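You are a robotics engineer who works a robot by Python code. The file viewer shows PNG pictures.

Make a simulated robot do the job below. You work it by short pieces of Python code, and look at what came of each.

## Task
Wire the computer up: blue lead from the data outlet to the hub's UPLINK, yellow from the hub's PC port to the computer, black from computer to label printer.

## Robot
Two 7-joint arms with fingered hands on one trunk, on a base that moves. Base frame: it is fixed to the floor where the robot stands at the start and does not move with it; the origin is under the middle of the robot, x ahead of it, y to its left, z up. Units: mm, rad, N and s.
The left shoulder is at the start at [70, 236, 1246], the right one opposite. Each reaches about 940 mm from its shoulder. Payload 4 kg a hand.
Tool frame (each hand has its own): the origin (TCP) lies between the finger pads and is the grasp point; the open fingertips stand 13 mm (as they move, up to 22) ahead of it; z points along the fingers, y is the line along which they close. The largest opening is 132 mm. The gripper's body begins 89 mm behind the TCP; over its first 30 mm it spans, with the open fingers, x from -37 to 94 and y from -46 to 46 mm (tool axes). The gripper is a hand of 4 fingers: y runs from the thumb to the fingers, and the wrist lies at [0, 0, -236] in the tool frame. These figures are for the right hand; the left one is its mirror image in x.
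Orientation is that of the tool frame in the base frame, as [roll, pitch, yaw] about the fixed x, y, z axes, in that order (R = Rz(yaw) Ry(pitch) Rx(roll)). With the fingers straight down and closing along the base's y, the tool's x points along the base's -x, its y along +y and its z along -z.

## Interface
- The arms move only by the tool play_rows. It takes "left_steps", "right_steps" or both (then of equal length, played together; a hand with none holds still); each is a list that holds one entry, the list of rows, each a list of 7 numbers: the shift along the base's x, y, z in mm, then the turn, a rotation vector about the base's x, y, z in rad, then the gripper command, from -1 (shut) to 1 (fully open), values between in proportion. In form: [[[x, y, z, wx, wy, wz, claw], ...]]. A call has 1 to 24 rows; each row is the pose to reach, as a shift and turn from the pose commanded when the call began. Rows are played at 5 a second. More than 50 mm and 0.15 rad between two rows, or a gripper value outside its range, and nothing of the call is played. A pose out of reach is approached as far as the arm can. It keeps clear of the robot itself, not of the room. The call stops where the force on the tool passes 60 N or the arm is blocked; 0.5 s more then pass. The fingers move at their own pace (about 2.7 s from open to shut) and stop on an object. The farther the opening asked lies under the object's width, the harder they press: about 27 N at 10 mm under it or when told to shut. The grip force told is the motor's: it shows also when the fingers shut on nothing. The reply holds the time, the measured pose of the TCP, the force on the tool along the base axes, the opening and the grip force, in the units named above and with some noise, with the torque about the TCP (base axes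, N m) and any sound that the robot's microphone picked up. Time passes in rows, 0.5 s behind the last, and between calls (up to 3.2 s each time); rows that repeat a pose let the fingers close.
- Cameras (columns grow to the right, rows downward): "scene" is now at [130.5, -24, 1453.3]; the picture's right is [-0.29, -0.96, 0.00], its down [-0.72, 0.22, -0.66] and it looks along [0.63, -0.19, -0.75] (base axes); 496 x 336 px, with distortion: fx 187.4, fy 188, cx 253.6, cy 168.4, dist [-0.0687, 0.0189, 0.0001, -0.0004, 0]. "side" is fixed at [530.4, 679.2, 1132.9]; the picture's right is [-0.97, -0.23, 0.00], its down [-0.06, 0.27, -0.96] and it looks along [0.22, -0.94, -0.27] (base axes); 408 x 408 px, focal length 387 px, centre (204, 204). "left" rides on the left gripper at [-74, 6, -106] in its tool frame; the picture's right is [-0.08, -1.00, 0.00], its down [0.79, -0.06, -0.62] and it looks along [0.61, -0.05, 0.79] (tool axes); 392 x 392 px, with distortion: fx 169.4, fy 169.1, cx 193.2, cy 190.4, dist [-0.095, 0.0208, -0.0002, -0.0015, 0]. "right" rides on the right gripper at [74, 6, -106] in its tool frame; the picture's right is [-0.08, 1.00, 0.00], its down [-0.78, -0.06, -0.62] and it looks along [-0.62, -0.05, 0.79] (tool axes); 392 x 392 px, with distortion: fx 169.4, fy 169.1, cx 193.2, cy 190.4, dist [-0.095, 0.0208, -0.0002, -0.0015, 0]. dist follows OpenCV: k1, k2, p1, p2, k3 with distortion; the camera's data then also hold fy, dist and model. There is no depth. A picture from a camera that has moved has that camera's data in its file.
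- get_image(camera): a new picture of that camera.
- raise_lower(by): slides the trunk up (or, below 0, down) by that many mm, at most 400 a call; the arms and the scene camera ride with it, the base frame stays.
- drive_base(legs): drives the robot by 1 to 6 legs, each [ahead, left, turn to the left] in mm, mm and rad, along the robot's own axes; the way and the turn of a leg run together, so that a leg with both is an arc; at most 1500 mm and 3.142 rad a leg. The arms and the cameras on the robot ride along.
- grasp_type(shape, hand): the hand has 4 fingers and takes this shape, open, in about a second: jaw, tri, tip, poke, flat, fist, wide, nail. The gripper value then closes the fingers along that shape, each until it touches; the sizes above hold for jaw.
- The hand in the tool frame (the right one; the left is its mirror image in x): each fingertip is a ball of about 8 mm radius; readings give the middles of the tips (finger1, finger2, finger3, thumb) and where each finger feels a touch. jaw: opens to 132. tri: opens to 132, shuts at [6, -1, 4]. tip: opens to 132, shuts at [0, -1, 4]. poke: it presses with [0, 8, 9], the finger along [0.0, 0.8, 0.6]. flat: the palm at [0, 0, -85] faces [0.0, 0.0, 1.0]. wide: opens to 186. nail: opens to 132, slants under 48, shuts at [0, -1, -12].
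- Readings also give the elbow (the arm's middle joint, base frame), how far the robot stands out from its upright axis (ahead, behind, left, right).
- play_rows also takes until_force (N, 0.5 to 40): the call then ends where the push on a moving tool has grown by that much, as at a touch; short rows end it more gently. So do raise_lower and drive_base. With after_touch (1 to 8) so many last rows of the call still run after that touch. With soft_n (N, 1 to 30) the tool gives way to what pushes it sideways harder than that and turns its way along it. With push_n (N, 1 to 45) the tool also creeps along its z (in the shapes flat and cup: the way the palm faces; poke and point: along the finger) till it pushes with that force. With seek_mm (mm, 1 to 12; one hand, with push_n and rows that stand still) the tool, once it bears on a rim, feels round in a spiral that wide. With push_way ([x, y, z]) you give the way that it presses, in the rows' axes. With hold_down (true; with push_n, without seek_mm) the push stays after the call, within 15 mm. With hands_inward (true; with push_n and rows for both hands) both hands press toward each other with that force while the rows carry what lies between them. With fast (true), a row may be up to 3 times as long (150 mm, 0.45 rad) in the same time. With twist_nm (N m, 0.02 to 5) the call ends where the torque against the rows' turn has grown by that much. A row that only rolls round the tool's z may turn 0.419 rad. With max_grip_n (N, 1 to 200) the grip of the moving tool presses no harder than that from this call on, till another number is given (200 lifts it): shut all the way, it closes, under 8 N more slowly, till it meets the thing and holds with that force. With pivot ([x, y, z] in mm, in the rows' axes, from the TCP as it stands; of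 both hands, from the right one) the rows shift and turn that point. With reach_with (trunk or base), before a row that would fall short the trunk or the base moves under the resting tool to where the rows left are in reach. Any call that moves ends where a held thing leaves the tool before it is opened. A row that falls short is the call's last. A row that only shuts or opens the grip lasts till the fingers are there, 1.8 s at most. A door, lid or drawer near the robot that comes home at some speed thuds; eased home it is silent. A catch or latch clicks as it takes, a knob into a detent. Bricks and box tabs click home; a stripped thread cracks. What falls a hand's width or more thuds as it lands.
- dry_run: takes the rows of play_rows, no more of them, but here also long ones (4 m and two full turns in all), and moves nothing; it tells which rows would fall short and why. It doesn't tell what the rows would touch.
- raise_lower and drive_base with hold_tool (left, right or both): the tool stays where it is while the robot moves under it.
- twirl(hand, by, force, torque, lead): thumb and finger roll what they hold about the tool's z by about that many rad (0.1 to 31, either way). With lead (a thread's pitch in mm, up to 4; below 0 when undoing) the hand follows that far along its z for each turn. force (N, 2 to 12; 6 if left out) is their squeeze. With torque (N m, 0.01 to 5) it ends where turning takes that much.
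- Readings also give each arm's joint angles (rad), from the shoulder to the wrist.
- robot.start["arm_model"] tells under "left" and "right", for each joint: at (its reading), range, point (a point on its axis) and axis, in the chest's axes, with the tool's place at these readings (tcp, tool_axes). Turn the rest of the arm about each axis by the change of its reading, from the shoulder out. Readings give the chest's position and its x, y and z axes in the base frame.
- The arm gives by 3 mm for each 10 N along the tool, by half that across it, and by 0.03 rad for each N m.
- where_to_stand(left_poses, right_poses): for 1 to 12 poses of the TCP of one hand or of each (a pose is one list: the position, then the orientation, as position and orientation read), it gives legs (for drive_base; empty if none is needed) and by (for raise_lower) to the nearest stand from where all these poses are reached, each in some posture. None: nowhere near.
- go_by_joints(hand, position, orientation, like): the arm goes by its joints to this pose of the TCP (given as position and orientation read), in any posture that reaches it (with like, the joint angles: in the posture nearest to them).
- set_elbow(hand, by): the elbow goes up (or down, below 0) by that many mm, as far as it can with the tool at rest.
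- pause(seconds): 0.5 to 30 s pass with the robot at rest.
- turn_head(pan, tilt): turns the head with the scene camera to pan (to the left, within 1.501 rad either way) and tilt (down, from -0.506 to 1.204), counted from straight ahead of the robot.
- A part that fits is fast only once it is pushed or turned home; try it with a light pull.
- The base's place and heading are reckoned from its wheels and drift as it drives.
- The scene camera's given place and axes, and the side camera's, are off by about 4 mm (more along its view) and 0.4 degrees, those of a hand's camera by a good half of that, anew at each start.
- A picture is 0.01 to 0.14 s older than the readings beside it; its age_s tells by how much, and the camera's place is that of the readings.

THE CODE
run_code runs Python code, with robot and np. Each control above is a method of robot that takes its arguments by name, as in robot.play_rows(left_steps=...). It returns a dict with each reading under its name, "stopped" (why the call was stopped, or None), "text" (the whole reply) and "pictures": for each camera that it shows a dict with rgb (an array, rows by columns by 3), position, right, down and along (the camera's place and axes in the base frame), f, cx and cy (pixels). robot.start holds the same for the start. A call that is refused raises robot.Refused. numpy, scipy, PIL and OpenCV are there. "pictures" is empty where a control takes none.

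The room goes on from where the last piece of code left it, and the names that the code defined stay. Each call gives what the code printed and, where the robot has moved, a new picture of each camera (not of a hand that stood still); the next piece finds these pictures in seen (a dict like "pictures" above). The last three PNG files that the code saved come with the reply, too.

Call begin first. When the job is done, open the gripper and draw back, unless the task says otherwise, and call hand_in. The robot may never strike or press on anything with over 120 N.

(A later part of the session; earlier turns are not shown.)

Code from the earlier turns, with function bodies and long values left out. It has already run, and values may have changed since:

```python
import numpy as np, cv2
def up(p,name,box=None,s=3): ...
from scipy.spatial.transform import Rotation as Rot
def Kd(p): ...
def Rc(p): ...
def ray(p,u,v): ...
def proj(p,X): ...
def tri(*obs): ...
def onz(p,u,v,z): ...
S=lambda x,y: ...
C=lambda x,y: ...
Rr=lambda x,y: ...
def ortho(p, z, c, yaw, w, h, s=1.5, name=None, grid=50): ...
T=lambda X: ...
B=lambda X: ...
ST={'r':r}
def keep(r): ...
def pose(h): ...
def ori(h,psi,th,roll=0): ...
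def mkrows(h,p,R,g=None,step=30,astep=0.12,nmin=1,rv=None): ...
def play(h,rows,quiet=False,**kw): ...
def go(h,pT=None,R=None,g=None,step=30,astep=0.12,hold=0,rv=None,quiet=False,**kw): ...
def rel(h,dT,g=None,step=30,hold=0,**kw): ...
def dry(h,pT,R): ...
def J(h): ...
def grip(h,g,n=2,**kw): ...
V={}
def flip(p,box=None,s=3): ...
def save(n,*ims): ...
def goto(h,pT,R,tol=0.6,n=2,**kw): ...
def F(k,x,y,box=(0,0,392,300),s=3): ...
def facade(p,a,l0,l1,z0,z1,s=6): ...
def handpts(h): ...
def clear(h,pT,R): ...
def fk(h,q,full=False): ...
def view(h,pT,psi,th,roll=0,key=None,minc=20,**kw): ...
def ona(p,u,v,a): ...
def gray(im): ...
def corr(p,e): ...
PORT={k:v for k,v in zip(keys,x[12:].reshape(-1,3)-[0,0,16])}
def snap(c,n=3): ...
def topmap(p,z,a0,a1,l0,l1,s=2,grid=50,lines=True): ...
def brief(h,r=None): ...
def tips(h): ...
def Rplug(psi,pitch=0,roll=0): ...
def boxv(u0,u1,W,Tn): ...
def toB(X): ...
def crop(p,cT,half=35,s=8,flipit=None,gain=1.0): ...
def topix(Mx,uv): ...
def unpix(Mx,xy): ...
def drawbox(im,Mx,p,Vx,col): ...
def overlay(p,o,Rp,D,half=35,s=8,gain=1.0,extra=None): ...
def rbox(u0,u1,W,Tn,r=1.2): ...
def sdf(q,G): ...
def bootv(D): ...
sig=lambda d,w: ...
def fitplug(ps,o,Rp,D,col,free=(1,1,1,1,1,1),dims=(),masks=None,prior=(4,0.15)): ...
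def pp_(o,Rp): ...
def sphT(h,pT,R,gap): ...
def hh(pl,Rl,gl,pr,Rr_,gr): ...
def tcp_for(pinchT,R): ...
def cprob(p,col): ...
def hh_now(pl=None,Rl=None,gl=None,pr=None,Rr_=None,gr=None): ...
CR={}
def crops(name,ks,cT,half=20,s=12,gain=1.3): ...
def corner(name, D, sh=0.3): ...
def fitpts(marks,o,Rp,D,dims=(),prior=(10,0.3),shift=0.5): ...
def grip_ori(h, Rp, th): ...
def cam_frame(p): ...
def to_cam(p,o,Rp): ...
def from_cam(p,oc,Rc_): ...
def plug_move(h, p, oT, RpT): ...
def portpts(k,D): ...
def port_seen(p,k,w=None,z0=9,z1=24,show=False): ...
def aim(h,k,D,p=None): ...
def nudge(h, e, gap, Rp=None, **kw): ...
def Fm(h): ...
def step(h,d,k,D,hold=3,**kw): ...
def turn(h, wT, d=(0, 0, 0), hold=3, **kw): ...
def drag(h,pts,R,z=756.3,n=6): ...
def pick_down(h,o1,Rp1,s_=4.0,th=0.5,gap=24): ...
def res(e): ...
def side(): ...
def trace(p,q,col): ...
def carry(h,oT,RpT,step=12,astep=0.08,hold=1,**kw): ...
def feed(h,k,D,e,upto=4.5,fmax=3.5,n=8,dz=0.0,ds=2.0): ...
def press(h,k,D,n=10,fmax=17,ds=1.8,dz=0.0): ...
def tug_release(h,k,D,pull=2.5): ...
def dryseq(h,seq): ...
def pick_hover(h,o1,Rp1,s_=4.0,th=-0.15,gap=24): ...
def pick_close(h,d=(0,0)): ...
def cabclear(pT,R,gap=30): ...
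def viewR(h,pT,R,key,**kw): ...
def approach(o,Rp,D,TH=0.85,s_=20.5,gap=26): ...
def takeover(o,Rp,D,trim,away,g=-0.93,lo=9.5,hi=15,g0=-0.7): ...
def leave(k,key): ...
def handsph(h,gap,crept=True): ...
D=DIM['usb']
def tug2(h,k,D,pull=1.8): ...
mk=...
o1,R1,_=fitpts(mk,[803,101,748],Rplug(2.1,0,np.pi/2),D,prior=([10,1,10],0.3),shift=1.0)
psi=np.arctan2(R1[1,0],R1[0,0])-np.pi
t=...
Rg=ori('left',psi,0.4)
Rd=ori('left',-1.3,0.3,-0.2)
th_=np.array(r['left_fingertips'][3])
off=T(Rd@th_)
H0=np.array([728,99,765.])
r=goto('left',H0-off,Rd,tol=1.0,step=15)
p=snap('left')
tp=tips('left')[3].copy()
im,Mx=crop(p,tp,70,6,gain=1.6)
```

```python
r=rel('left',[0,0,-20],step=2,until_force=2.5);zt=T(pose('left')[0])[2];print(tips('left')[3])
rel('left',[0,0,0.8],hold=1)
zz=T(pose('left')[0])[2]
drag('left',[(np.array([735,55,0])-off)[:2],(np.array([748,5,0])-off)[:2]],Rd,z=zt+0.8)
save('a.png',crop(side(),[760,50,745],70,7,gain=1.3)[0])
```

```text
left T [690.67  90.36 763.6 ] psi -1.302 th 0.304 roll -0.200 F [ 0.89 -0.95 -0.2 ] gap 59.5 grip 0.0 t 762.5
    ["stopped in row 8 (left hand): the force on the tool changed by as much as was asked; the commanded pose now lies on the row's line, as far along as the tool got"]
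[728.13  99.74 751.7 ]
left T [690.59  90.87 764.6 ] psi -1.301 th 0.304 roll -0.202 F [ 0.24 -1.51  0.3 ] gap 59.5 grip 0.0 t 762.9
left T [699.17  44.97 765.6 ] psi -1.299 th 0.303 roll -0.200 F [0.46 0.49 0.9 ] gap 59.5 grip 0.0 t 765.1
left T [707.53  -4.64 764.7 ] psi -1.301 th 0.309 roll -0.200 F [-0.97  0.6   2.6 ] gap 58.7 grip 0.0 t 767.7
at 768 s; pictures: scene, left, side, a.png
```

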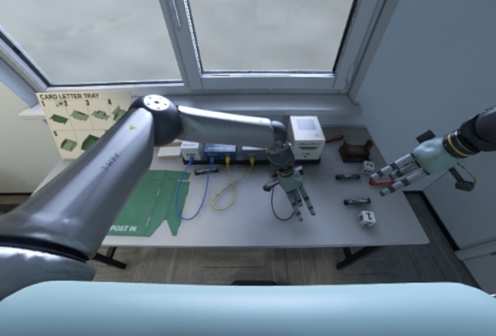

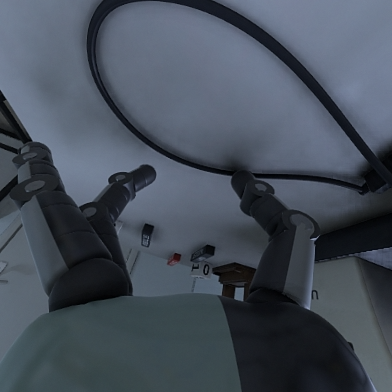

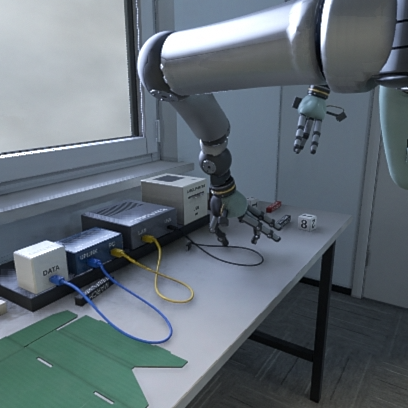

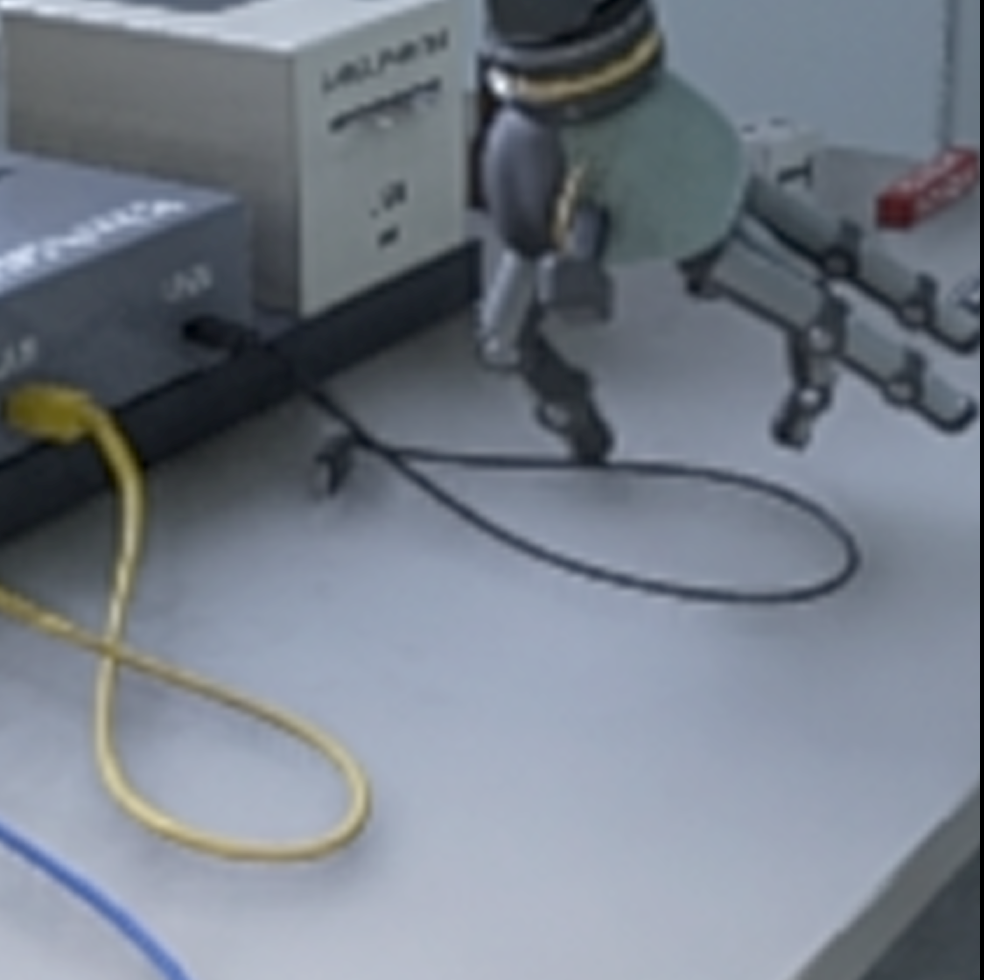

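```python
rel('left',[0,0,40],step=10,quiet=True)
view('left',[790,30,850],-0.3,-0.1,key='u4',minc=5)
save('a.png',topmap(V['u4'],745,580,900,-150,200,2.5),crop(side(),[780,50,745],55,7,gain=1.3)[0])
```

```text
left T [782.19  26.41 846.7 ] psi -0.354 th -0.082 roll -0.021 F [-0.63 -0.02 -0.7 ] gap 59.0 grip 0.0 t 771.9
    ['left hand out of reach, approached as far as the arm can: row 9 (row 9: joint 2 at its end (1 is at the shoulder); short by 6.0 mm and 0.052 rad)']
left [1.749, -0.4, -2.196, 0.817, -1.178, 0.66, 0.916] elbow [ 604.27  232.43 1229.6 ]
Traceback (most recent call last):
  File "code136", line 2, in <module>
    view('left',[790,30,850],-0.3,-0.1,key='u4',minc=5)
    ~~~~^^^^^^^^^^^^^^^^^^^^^^^^^^^^^^^^^^^^^^^^^^^^^^^
  File "code16", line 7, in view
    brief(h);J(h);raise RuntimeError('short')
                  ^^^^^^^^^^^^^^^^^^^^^^^^^^^
RuntimeError: short
at 772 s; pictures: scene, left, side
```

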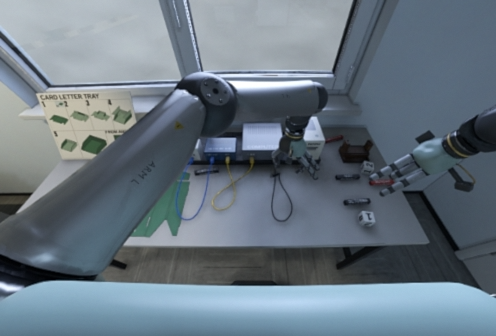

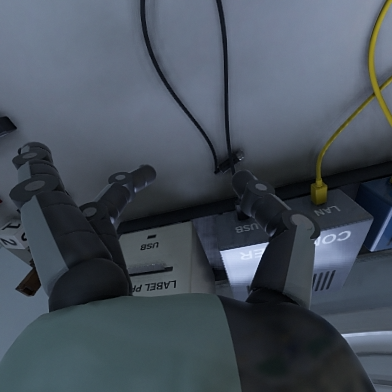

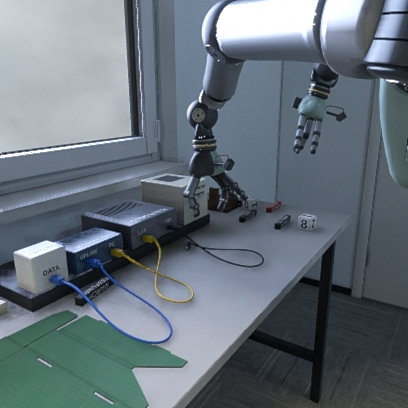

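```python
V['u4']=snap('left')
save('a.png',topmap(V['u4'],745,640,900,-120,170,3),crop(V['u4'],[820,60,750],35,10,gain=1.7)[0])
```

```text
at 772 s; pictures: a.png
```

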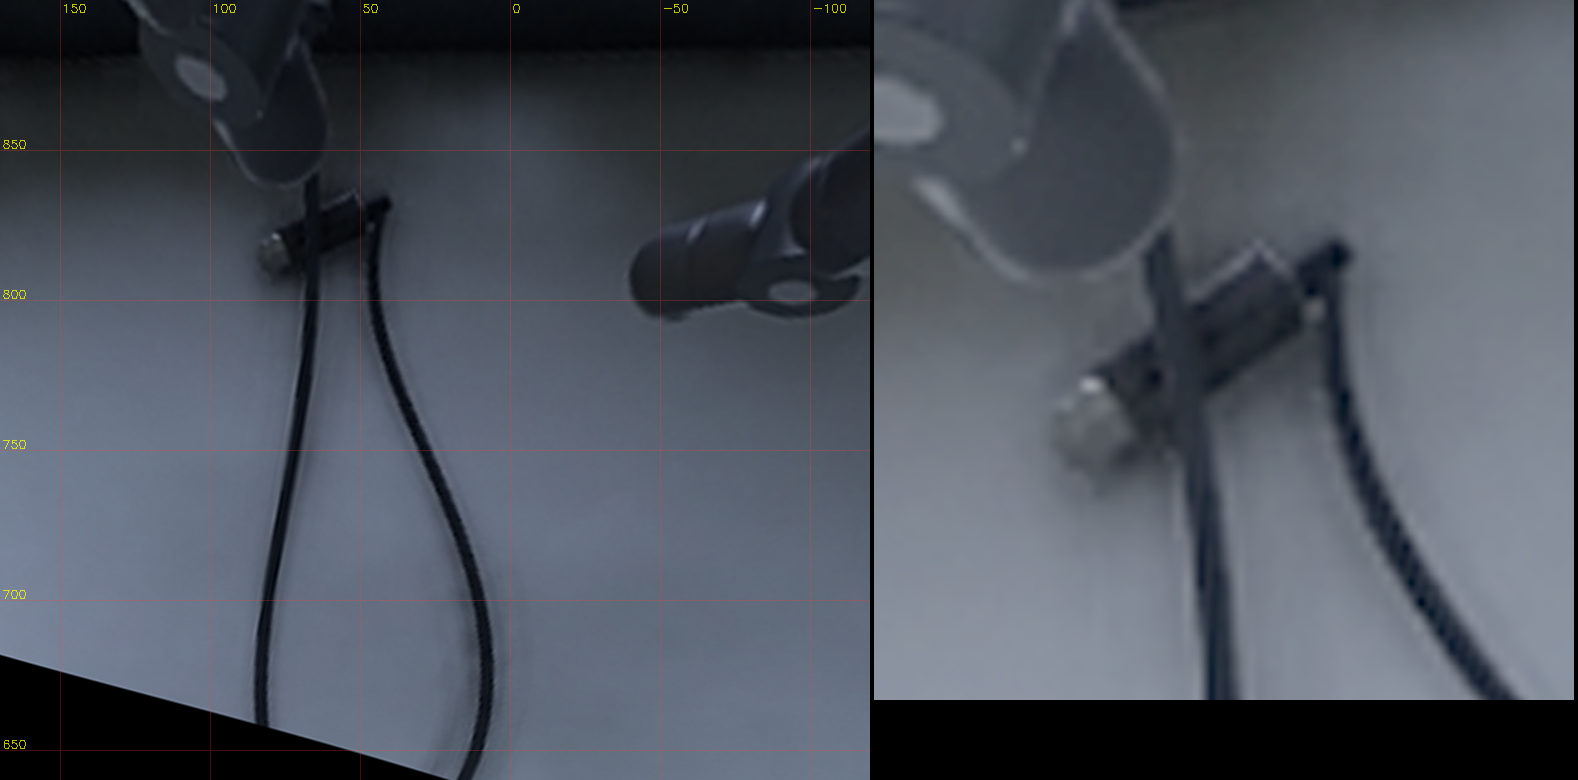

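```python
Rd=ori('left',-1.3,0.35,-0.2);off=T(Rd@th_)
go('left',np.array([762,50,800])-off,Rd,quiet=True)
dryseq('left',[(np.array([762,50,749])-off,Rd),(np.array([765,-40,749])-off,Rd)])
goto('left',np.array([762,50,760])-off,Rd,tol=1.0,step=15)
for i in range(4):
    r=rel('left',[0,0,-14],step=2,until_force=3,quiet=True);r=rel('left',[0,0,0],hold=2,quiet=True);print(tips('left')[3],Fm('left'),r.get('left_touch'))
    if tips('left')[3][2]<750: break
zt=T(pose('left')[0])[2]
rel('left',[0,0,0.6],hold=1)
drag('left',[(np.array([763,10,0])-off)[:2],(np.array([765,-35,0])-off)[:2]],Rd,z=zt+0.5)
print(tips('left')[3])
save('a.png',crop(side(),[780,20,745],60,7,gain=1.3)[0])
```

```text
2 every row is in reach
left T [723.48  41.02 773.5 ] psi -1.295 th 0.352 roll -0.207 F [ 0.35 -0.08 -0.7 ] gap 59.0 grip 0.1 t 777.0
[760.87  51.26 750.76] [-0.28 -0.33  0.47] [None, None, None, [-6.4, -43.4, 14.5]]
[760.89  51.49 750.76] [-0.03  0.11  0.44] [None, None, None, [-6.2, -44.2, 14.9]]
[760.91  51.71 750.76] [-0.26  0.32  0.3 ] [None, None, None, [-6.0, -44.3, 14.6]]
[760.97  51.84 750.76] [0.04 0.4  0.36] [None, None, None, [-6.7, -44.2, 14.1]]
left T [725.79  42.84 765.5 ] psi -1.294 th 0.351 roll -0.205 F [-0.91  0.73 -0.4 ] gap 59.0 grip 0.0 t 784.9
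left T [724.61  -0.93 763.5 ] psi -1.301 th 0.357 roll -0.200 F [0.54 1.7  4.1 ] gap 58.8 grip 0.0 t 787.0
left T [728.97 -42.96 763.5 ] psi -1.302 th 0.356 roll -0.203 F [0.35 0.77 3.5 ] gap 59.3 grip 0.0 t 789.2
[765.34 -34.37 751.98]
at 789 s; pictures: scene, left, side, a.png
```

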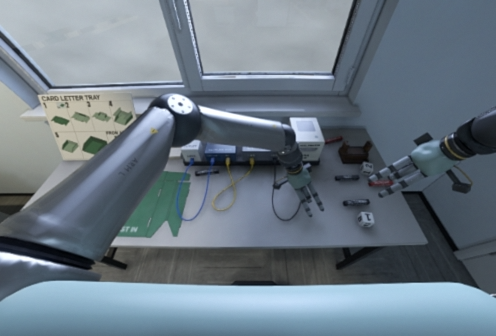

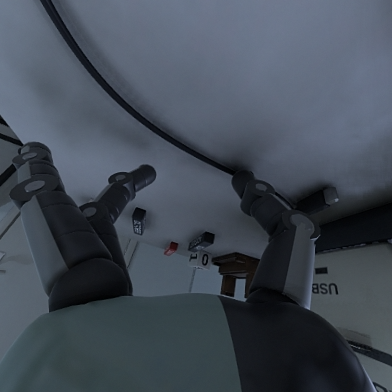

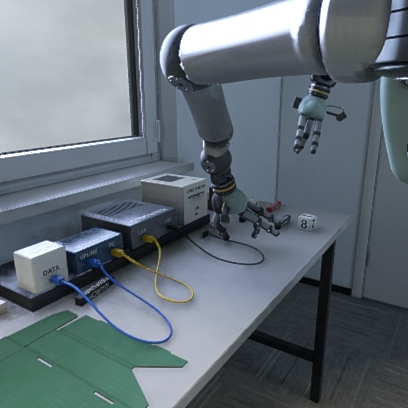

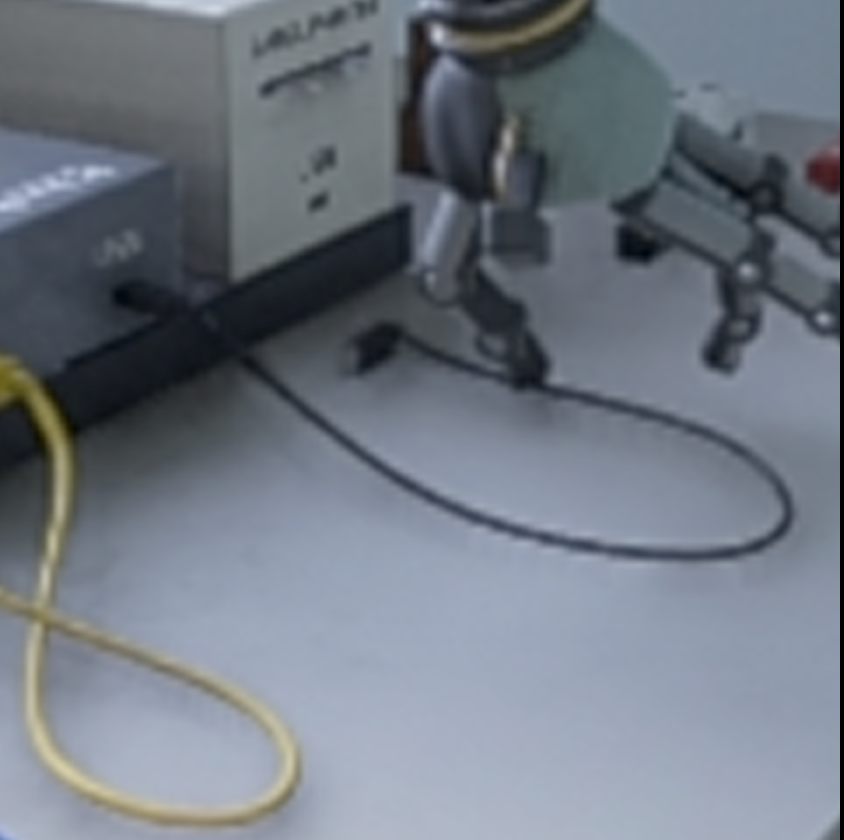

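```python
z_=T(pose('left')[0])[2]
r=rel('left',[-40,0,0],step=6,until_force=8);print(r.get('left_touch'))
rel('left',[0,0,40],step=8,quiet=True)
view('left',[815,20,805],-0.1,0.35,key='u1',minc=8,g=0.2)
J('left')
save('a.png',topmap(V['u1'],748,700,900,-120,120,3),crop(side(),[790,0,745],50,6,gain=1.3)[0])
```

```text
left T [687.25 -44.11 764.1 ] psi -1.303 th 0.360 roll -0.202 F [1.45 0.97 3.3 ] gap 59.6 grip 0.0 t 791.8
None
left [1.621, -0.234, -1.99, 1.161, -1.108, -0.129, 1.33] elbow [ 622.74  282.22 1200.  ]
at 796 s; pictures: scene, left, side, a.png
```

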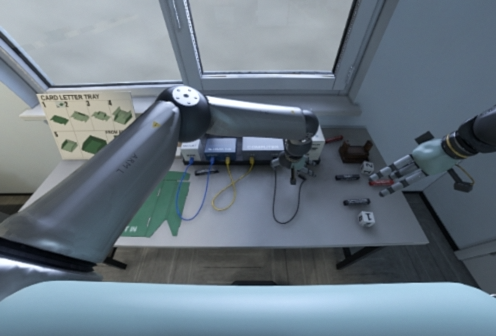

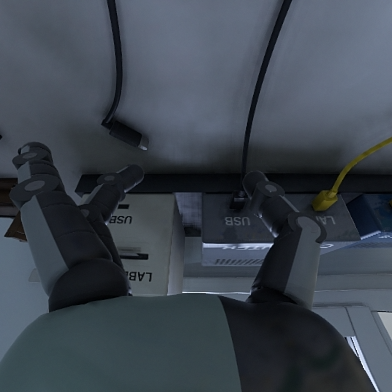

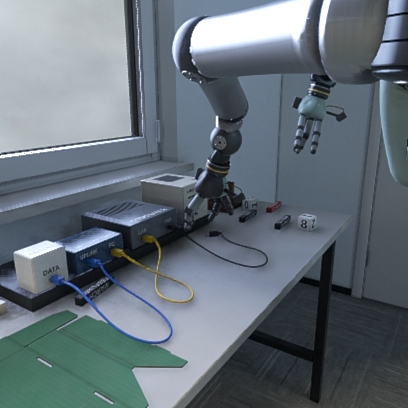

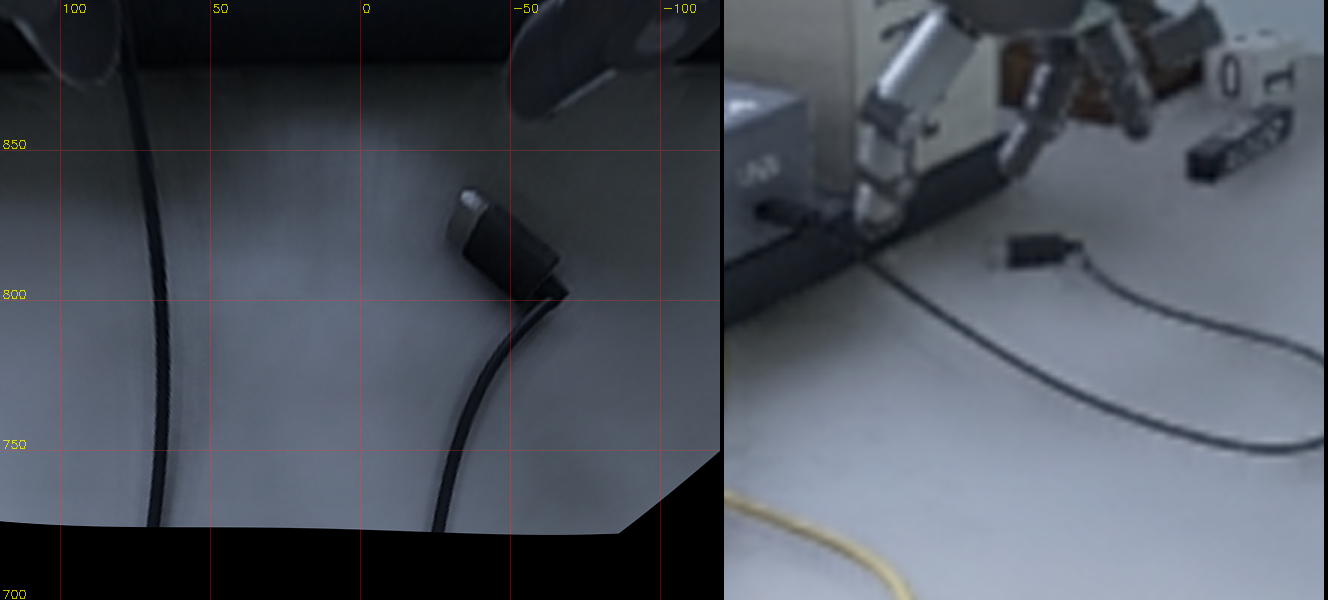

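```python
view('left',[800,-20,800],-0.9,0.55,key='u2',minc=8,g=0.0);J('left')
crops('b.png',['u1','u2'],[816,-48,748],30,13,gain=1.9)
for th in (-0.15,-0.05,0.1,0.25):
    Rg=ori('right',0.85,th);t=tcp_for(np.array([822,-42,748.]),Rg)
    P_,rad=handpts('right');X=t+T(P_@Rg.T);k=[6,7,8,9,10,11,12]
    print(th,np.round(np.hypot(np.maximum(886-X[k,0],0),np.maximum(X[k,2]-888,0))-rad[k],0))
```

```text
left [1.677, -0.047, -2.129, 1.452, -0.574, -0.159, 0.613] elbow [ 635.92  346.16 1215.6 ]
-0.15 [67. 45.  4.  5. 22. 50. 86.]
-0.05 [67. 45.  7. 12. 33. 60. 94.]
0.1 [ 67.  45.  12.  24.  48.  72. 105.]
0.25 [ 67.  45.  17.  36.  62.  84. 114.]
at 798 s; pictures: scene, left, side, b.png
```

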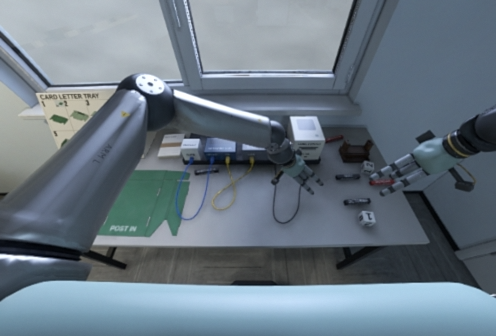

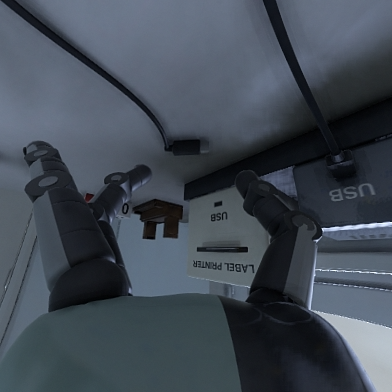

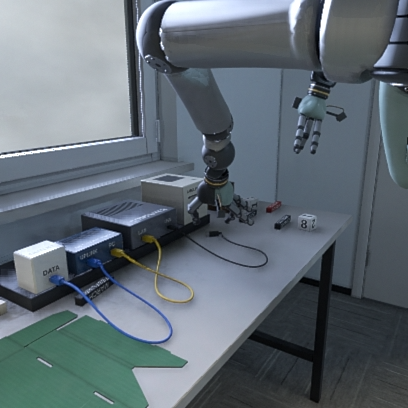

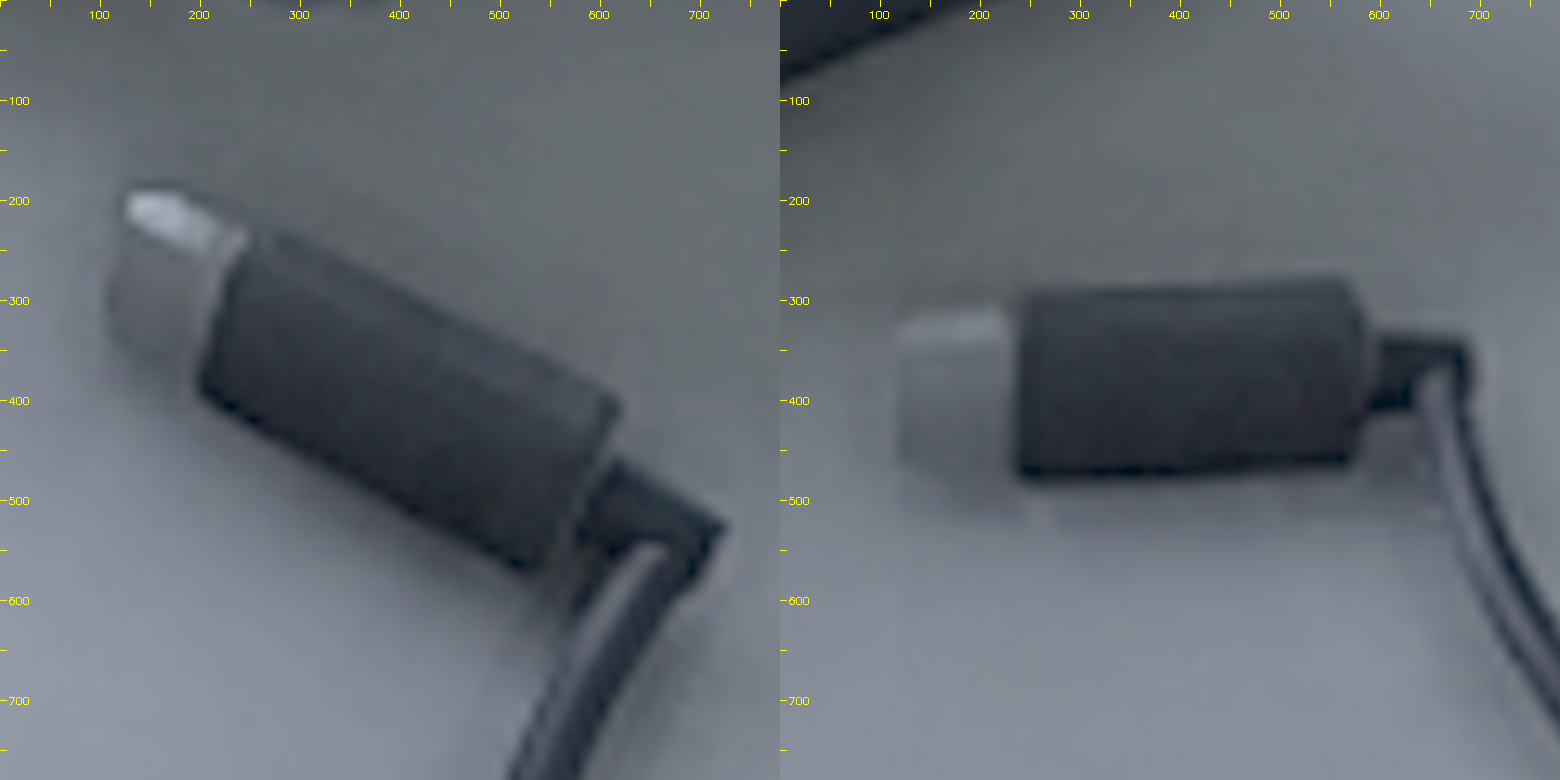

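```python
mk={'u1':dict(ftl=(268,222),rtl=(622,402),rbl=(590,440),fbl=(228,262),fbr=(198,388),rbr=(530,575)),
'u2':dict(ftl=(245,292),rtl=(565,277),rbl=(582,315),fbl=(240,330),fbr=(237,480),rbr=(575,467))}
o1,R1,_=fitpts(mk,[825,-39,748],Rplug(0.85,0,np.pi/2),D,prior=([10,1,10],0.3),shift=1.0)
print(o1,Rot.from_matrix(R1).as_euler('ZYX'))
go('left',[780,40,880],ori('left',-0.9,0.6),quiet=True)
go('left',[760,300,930],ori('left',-1.0,0.6),quiet=True,g=-0.5);brief('left');J('left')
psi=np.arctan2(R1[1,0],R1[0,0]);Rp1=Rplug(psi,0,np.pi/2)
r=go('right',[750,-110,900],ori('right',psi,0.25),g=-0.5,quiet=True);brief('right')
Rg=pick_hover('right',o1,Rp1,th=0.25,s_=6,gap=18)
print((tips('right')[[1,3]]-o1)@Rp1,tips('right'))
pr=snap('right');tp=tips('right')[[1,3]].copy();tp[:,2]=748
save('a.png',overlay(pr,o1,Rp1,D,40,10,gain=1.7,extra=np.r_[tp,tips('right')[[1,3]]])[0],crop(side(),o1+[0,0,30],50,8,gain=1.3)[0])
```

```text
rms px 0.62 shifts [-0.09  0.54  0.48 -0.08] sd [0.76 1.27 1.57] [2.21 2.11 1.59]
[822.64 -38.58 749.21] [0.83 0.02 1.54]
left T [760.59 300.65 929.4 ] psi -0.996 th 0.601 roll -0.001 F [0.6  0.12 0.  ] gap 31.6 grip 0.1 t 802.1
left [2.002, 0.981, -2.154, 2.103, -0.663, 0.035, 0.112] elbow [ 495.44  664.43 1270.  ]
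right T [ 751.1  -110.59  901.  ] psi 0.829 th 0.253 roll 0.004 F [ 0.41  0.05 -0.2 ] gap 33.9 grip 0.1 t 804.5
right T [816.88 -44.   770.4 ] psi 0.826 th 0.254 roll 0.004 F [-0.12 -0.26  0.3 ] gap 17.3 grip 0.1 t 808.5
right [1.695, 0.66, -2.168, 1.616, -0.792, 0.044, 0.136] elbow [ 582.2  -274.12 1213.7 ]
[[ -6.59  16.3  -17.62]
 [ -7.1   18.03  17.29]] [[724.26   7.32 775.92]
 [805.17 -31.59 765.51]
 [755.02  39.7  788.54]
 [830.64 -55.47 767.25]]
at 809 s; pictures: scene, right, left, side, a.png
```

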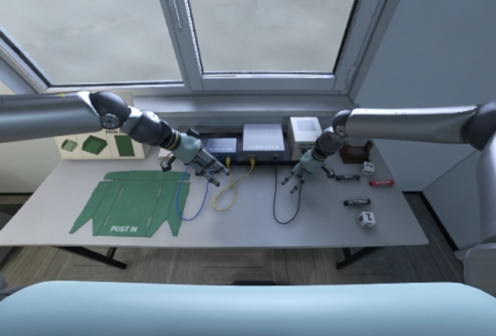

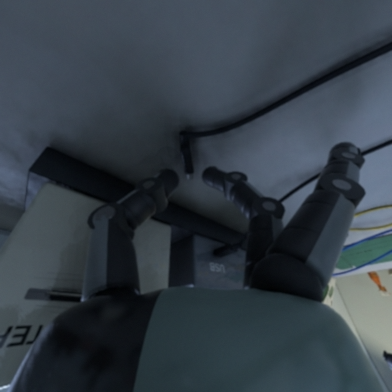

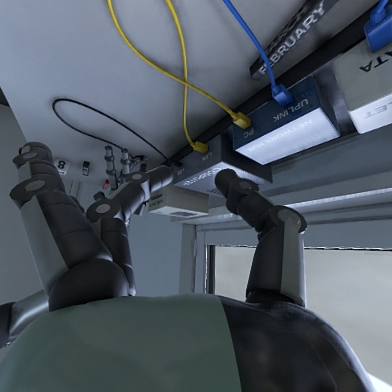

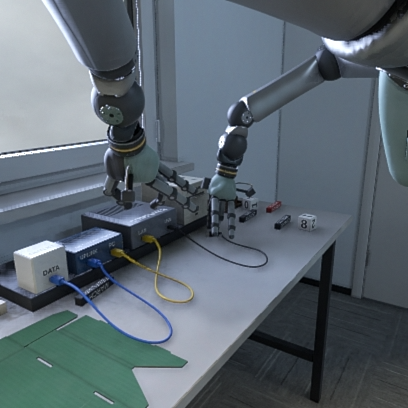

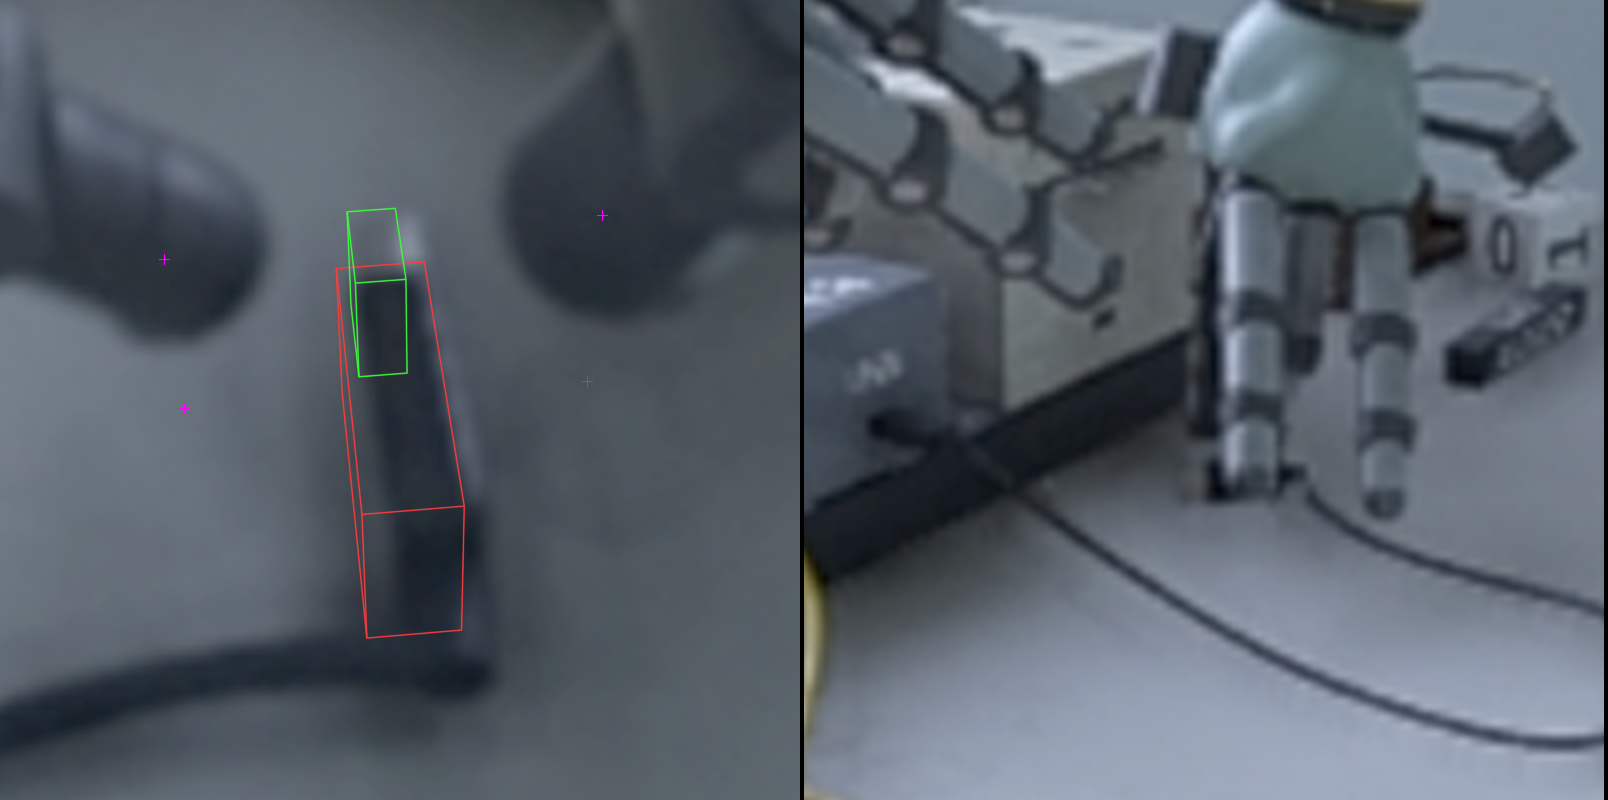

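```python
t,R=pose('right');Rq=ori('right',psi,0.25,0.04)
go('right',T(t)+[1,-0.9,-4],Rq,hold=1,quiet=True)
for i in range(3):
    r=rel('right',[0,0,-14],step=2,until_force=3,quiet=True);r=rel('right',[0,0,0],hold=2,quiet=True);print(T(pose('right')[0]),Fm('right'),r.get('right_touch'))
    if r.get('right_touch') or T(pose('right')[0])[2]<755: break
r=grip('right',-1,4,max_grip_n=9);brief('right');print(r.get('right_touch'),r['right_fingertips'])
z0=T(pose('right')[0])[2];pa=snap('right')
r=rel('right',[0,0,5],step=3,hold=1)
r=go('right',[772,-35,z0+5],ori('right',0.9,0.25,0.04),step=10,hold=1);print(r.get('right_touch'))
pb=snap('right')
save('a.png',crop(pa,o1,40,8,gain=1.7)[0],crop(pb,T(pose('right')[0]),40,8,gain=1.7)[0])
```

```text
[817.45 -42.94 756.5 ] [-0.55  0.16  1.96] [None, None, None, [6.5, -21.2, 14.8]]
right T [817.64 -43.18 756.1 ] psi 0.835 th 0.246 roll 0.035 F [-0.01 -0.54  0.9 ] gap 5.0 grip 4.7 t 814.0
[None, [0.0, 4.0, 5.9], None, [2.3, -7.0, 6.1]] [[23.6, 88.1, -1.4], [-0.6, 10.3, 4.8], [-22.7, 86.2, -1.2], [0.4, -12.5, 2.8]]
right T [817.61 -44.8  760.7 ] psi 0.835 th 0.246 roll 0.035 F [0.49 0.4  0.3 ] gap 4.9 grip 3.6 t 814.8
right T [773.07 -32.7  759.9 ] psi 0.904 th 0.245 roll 0.047 F [-0.55  0.33  0.1 ] gap 4.9 grip 4.0 t 816.4
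[None, [0.3, 3.4, 4.3], None, [0.0, -4.8, 4.3]]
at 816 s; pictures: scene, right, side, a.png
```

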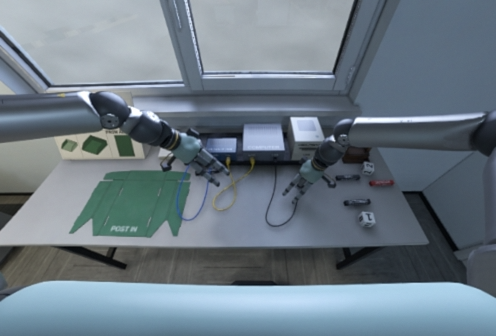

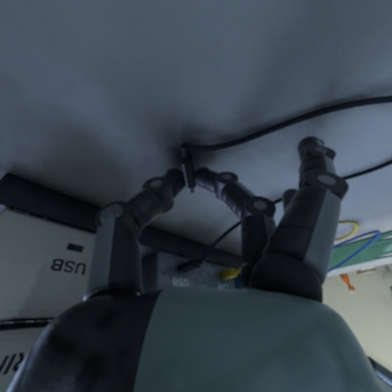

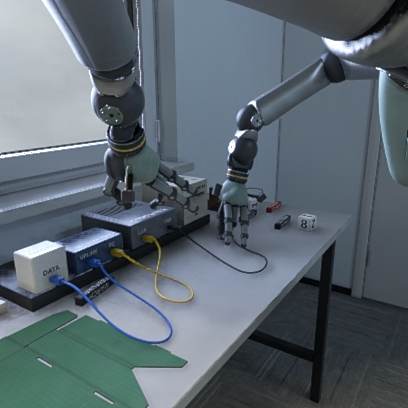

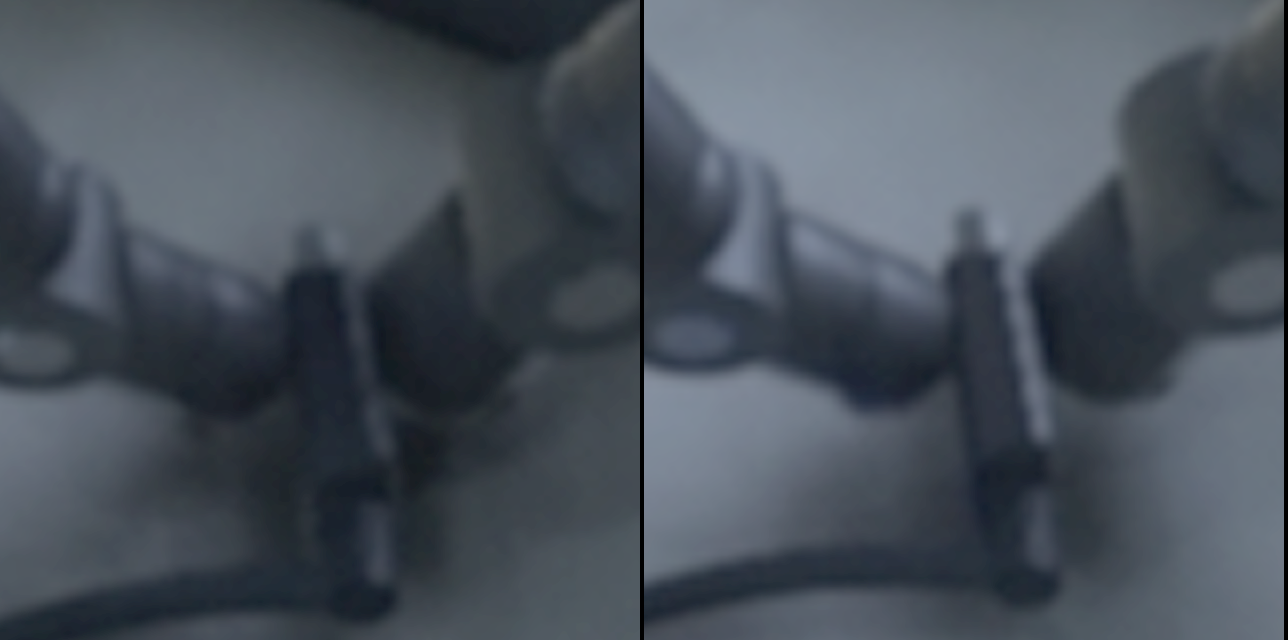

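```python
r=go('right',[772,-35,z0+5],ori('right',0.9,0.25,0.0),hold=1,quiet=True)
r=rel('right',[0,0,-5.3],step=1.5,hold=2);print(r.get('right_touch'))
t,R=pose('right');pin=T(t+R@np.array([0,-0.5,4.0]))
r=grip('right',18/66-1,4,max_grip_n=24)
r=rel('right',[0,0,14],step=5,hold=1,quiet=True)
Rp1=Rplug(0.9,0,np.pi/2);o1=pin+Rp1[:,0]*6.5;o1[2]=748
Rg=ori('right',0.9,-0.15);t=tcp_for(o1-Rp1[:,0]*4,Rg);t[2]=770
goto('right',t,Rg,tol=1.0);print((tips('right')[[1,3]]-o1)@Rp1)
pr=snap('right');tp=tips('right')[[1,3]].copy();tp[:,2]=748
save('a.png',overlay(pr,o1,Rp1,D,40,10,gain=1.7,extra=np.r_[tp,tips('right')[[1,3]]])[0],crop(side(),o1+[0,0,30],50,8,gain=1.3)[0])
```

```text
right T [771.49 -35.32 757.5 ] psi 0.897 th 0.251 roll -0.002 F [-0.08  0.5  -0.5 ] gap 4.9 grip 4.1 t 818.3
[None, [0.0, 4.4, 5.0], None, [0.4, -4.6, 4.7]]
right T [772.72 -31.76 771.4 ] psi 0.905 th -0.149 roll 0.002 F [0.23 0.51 0.4 ] gap 16.0 grip 0.2 t 824.1
[[ -4.6   17.55 -17.46]
 [ -4.41  19.61  16.35]]
at 824 s; pictures: scene, right, side, a.png
```

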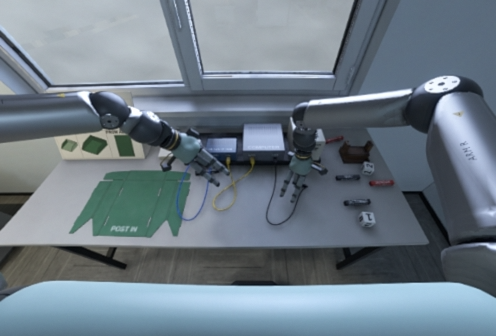

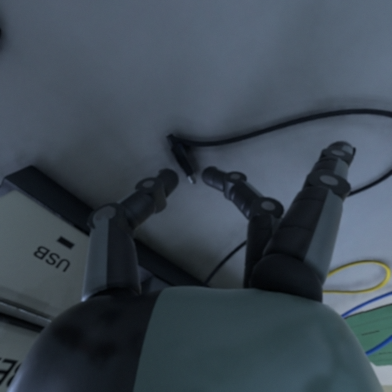

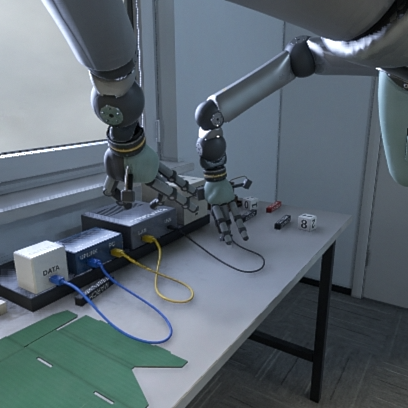

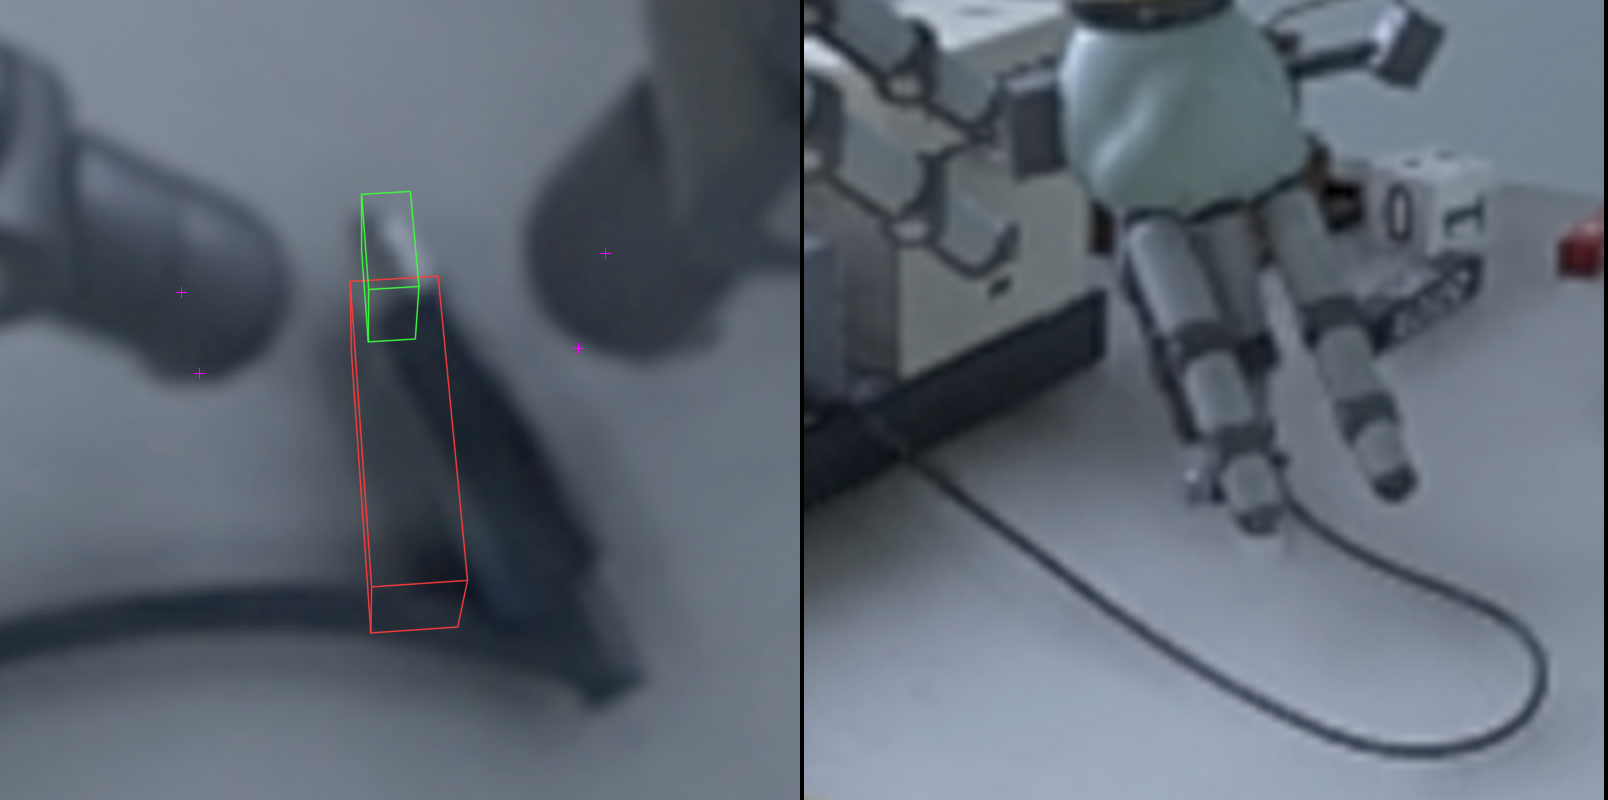

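```python
V['r1']=pr;CR['r1']=crop(pr,o1-Rp1[:,0]*8,40,10)[1]
o2,R2,_=fitpts({'r1':dict(ftl=(440,285),fbl=(372,318),rtl=(598,555),rbl=(525,595))},o1,Rplug(1.3,0,np.pi/2),D,prior=([5,0.3,5],[0.02,0.4,0.02]),shift=0.01)
print(o2,Rot.from_matrix(R2).as_euler('ZYX'))
psi=np.arctan2(R2[1,0],R2[0,0]);Rp1=Rplug(psi,0,np.pi/2);o1=o2
Rg=ori('right',psi,-0.15);t=tcp_for(o1-Rp1[:,0]*4,Rg);t[2]=771
goto('right',t,Rg,tol=1.0);print((tips('right')[[1,3]]-o1)@Rp1,clear('right',t-[0,0,16],Rg))
pr=snap('right');tp=tips('right')[[1,3]].copy();tp[:,2]=748
save('a.png',overlay(pr,o1,Rp1,D,40,10,gain=1.7,extra=np.r_[tp,tips('right')[[1,3]]])[0],crop(side(),o1+[0,0,30],50,8,gain=1.3)[0])
```

```text
rms px 0.29 shifts [0. 0.] sd [0.35 0.31 0.36] [1.14 0.96 1.3 ]
[775.89 -31.99 748.06] [ 1.31 -0.01  1.57]
right T [775.89 -37.41 771.8 ] psi 1.310 th -0.152 roll 0.002 F [-0.15 -0.16 -0.1 ] gap 16.0 grip 0.0 t 826.9
[[ -5.88  17.89 -14.29]
 [ -5.75  19.95  19.51]] (np.float64(1.1), np.float64(25.3))
at 827 s; pictures: scene, right, side, a.png
```

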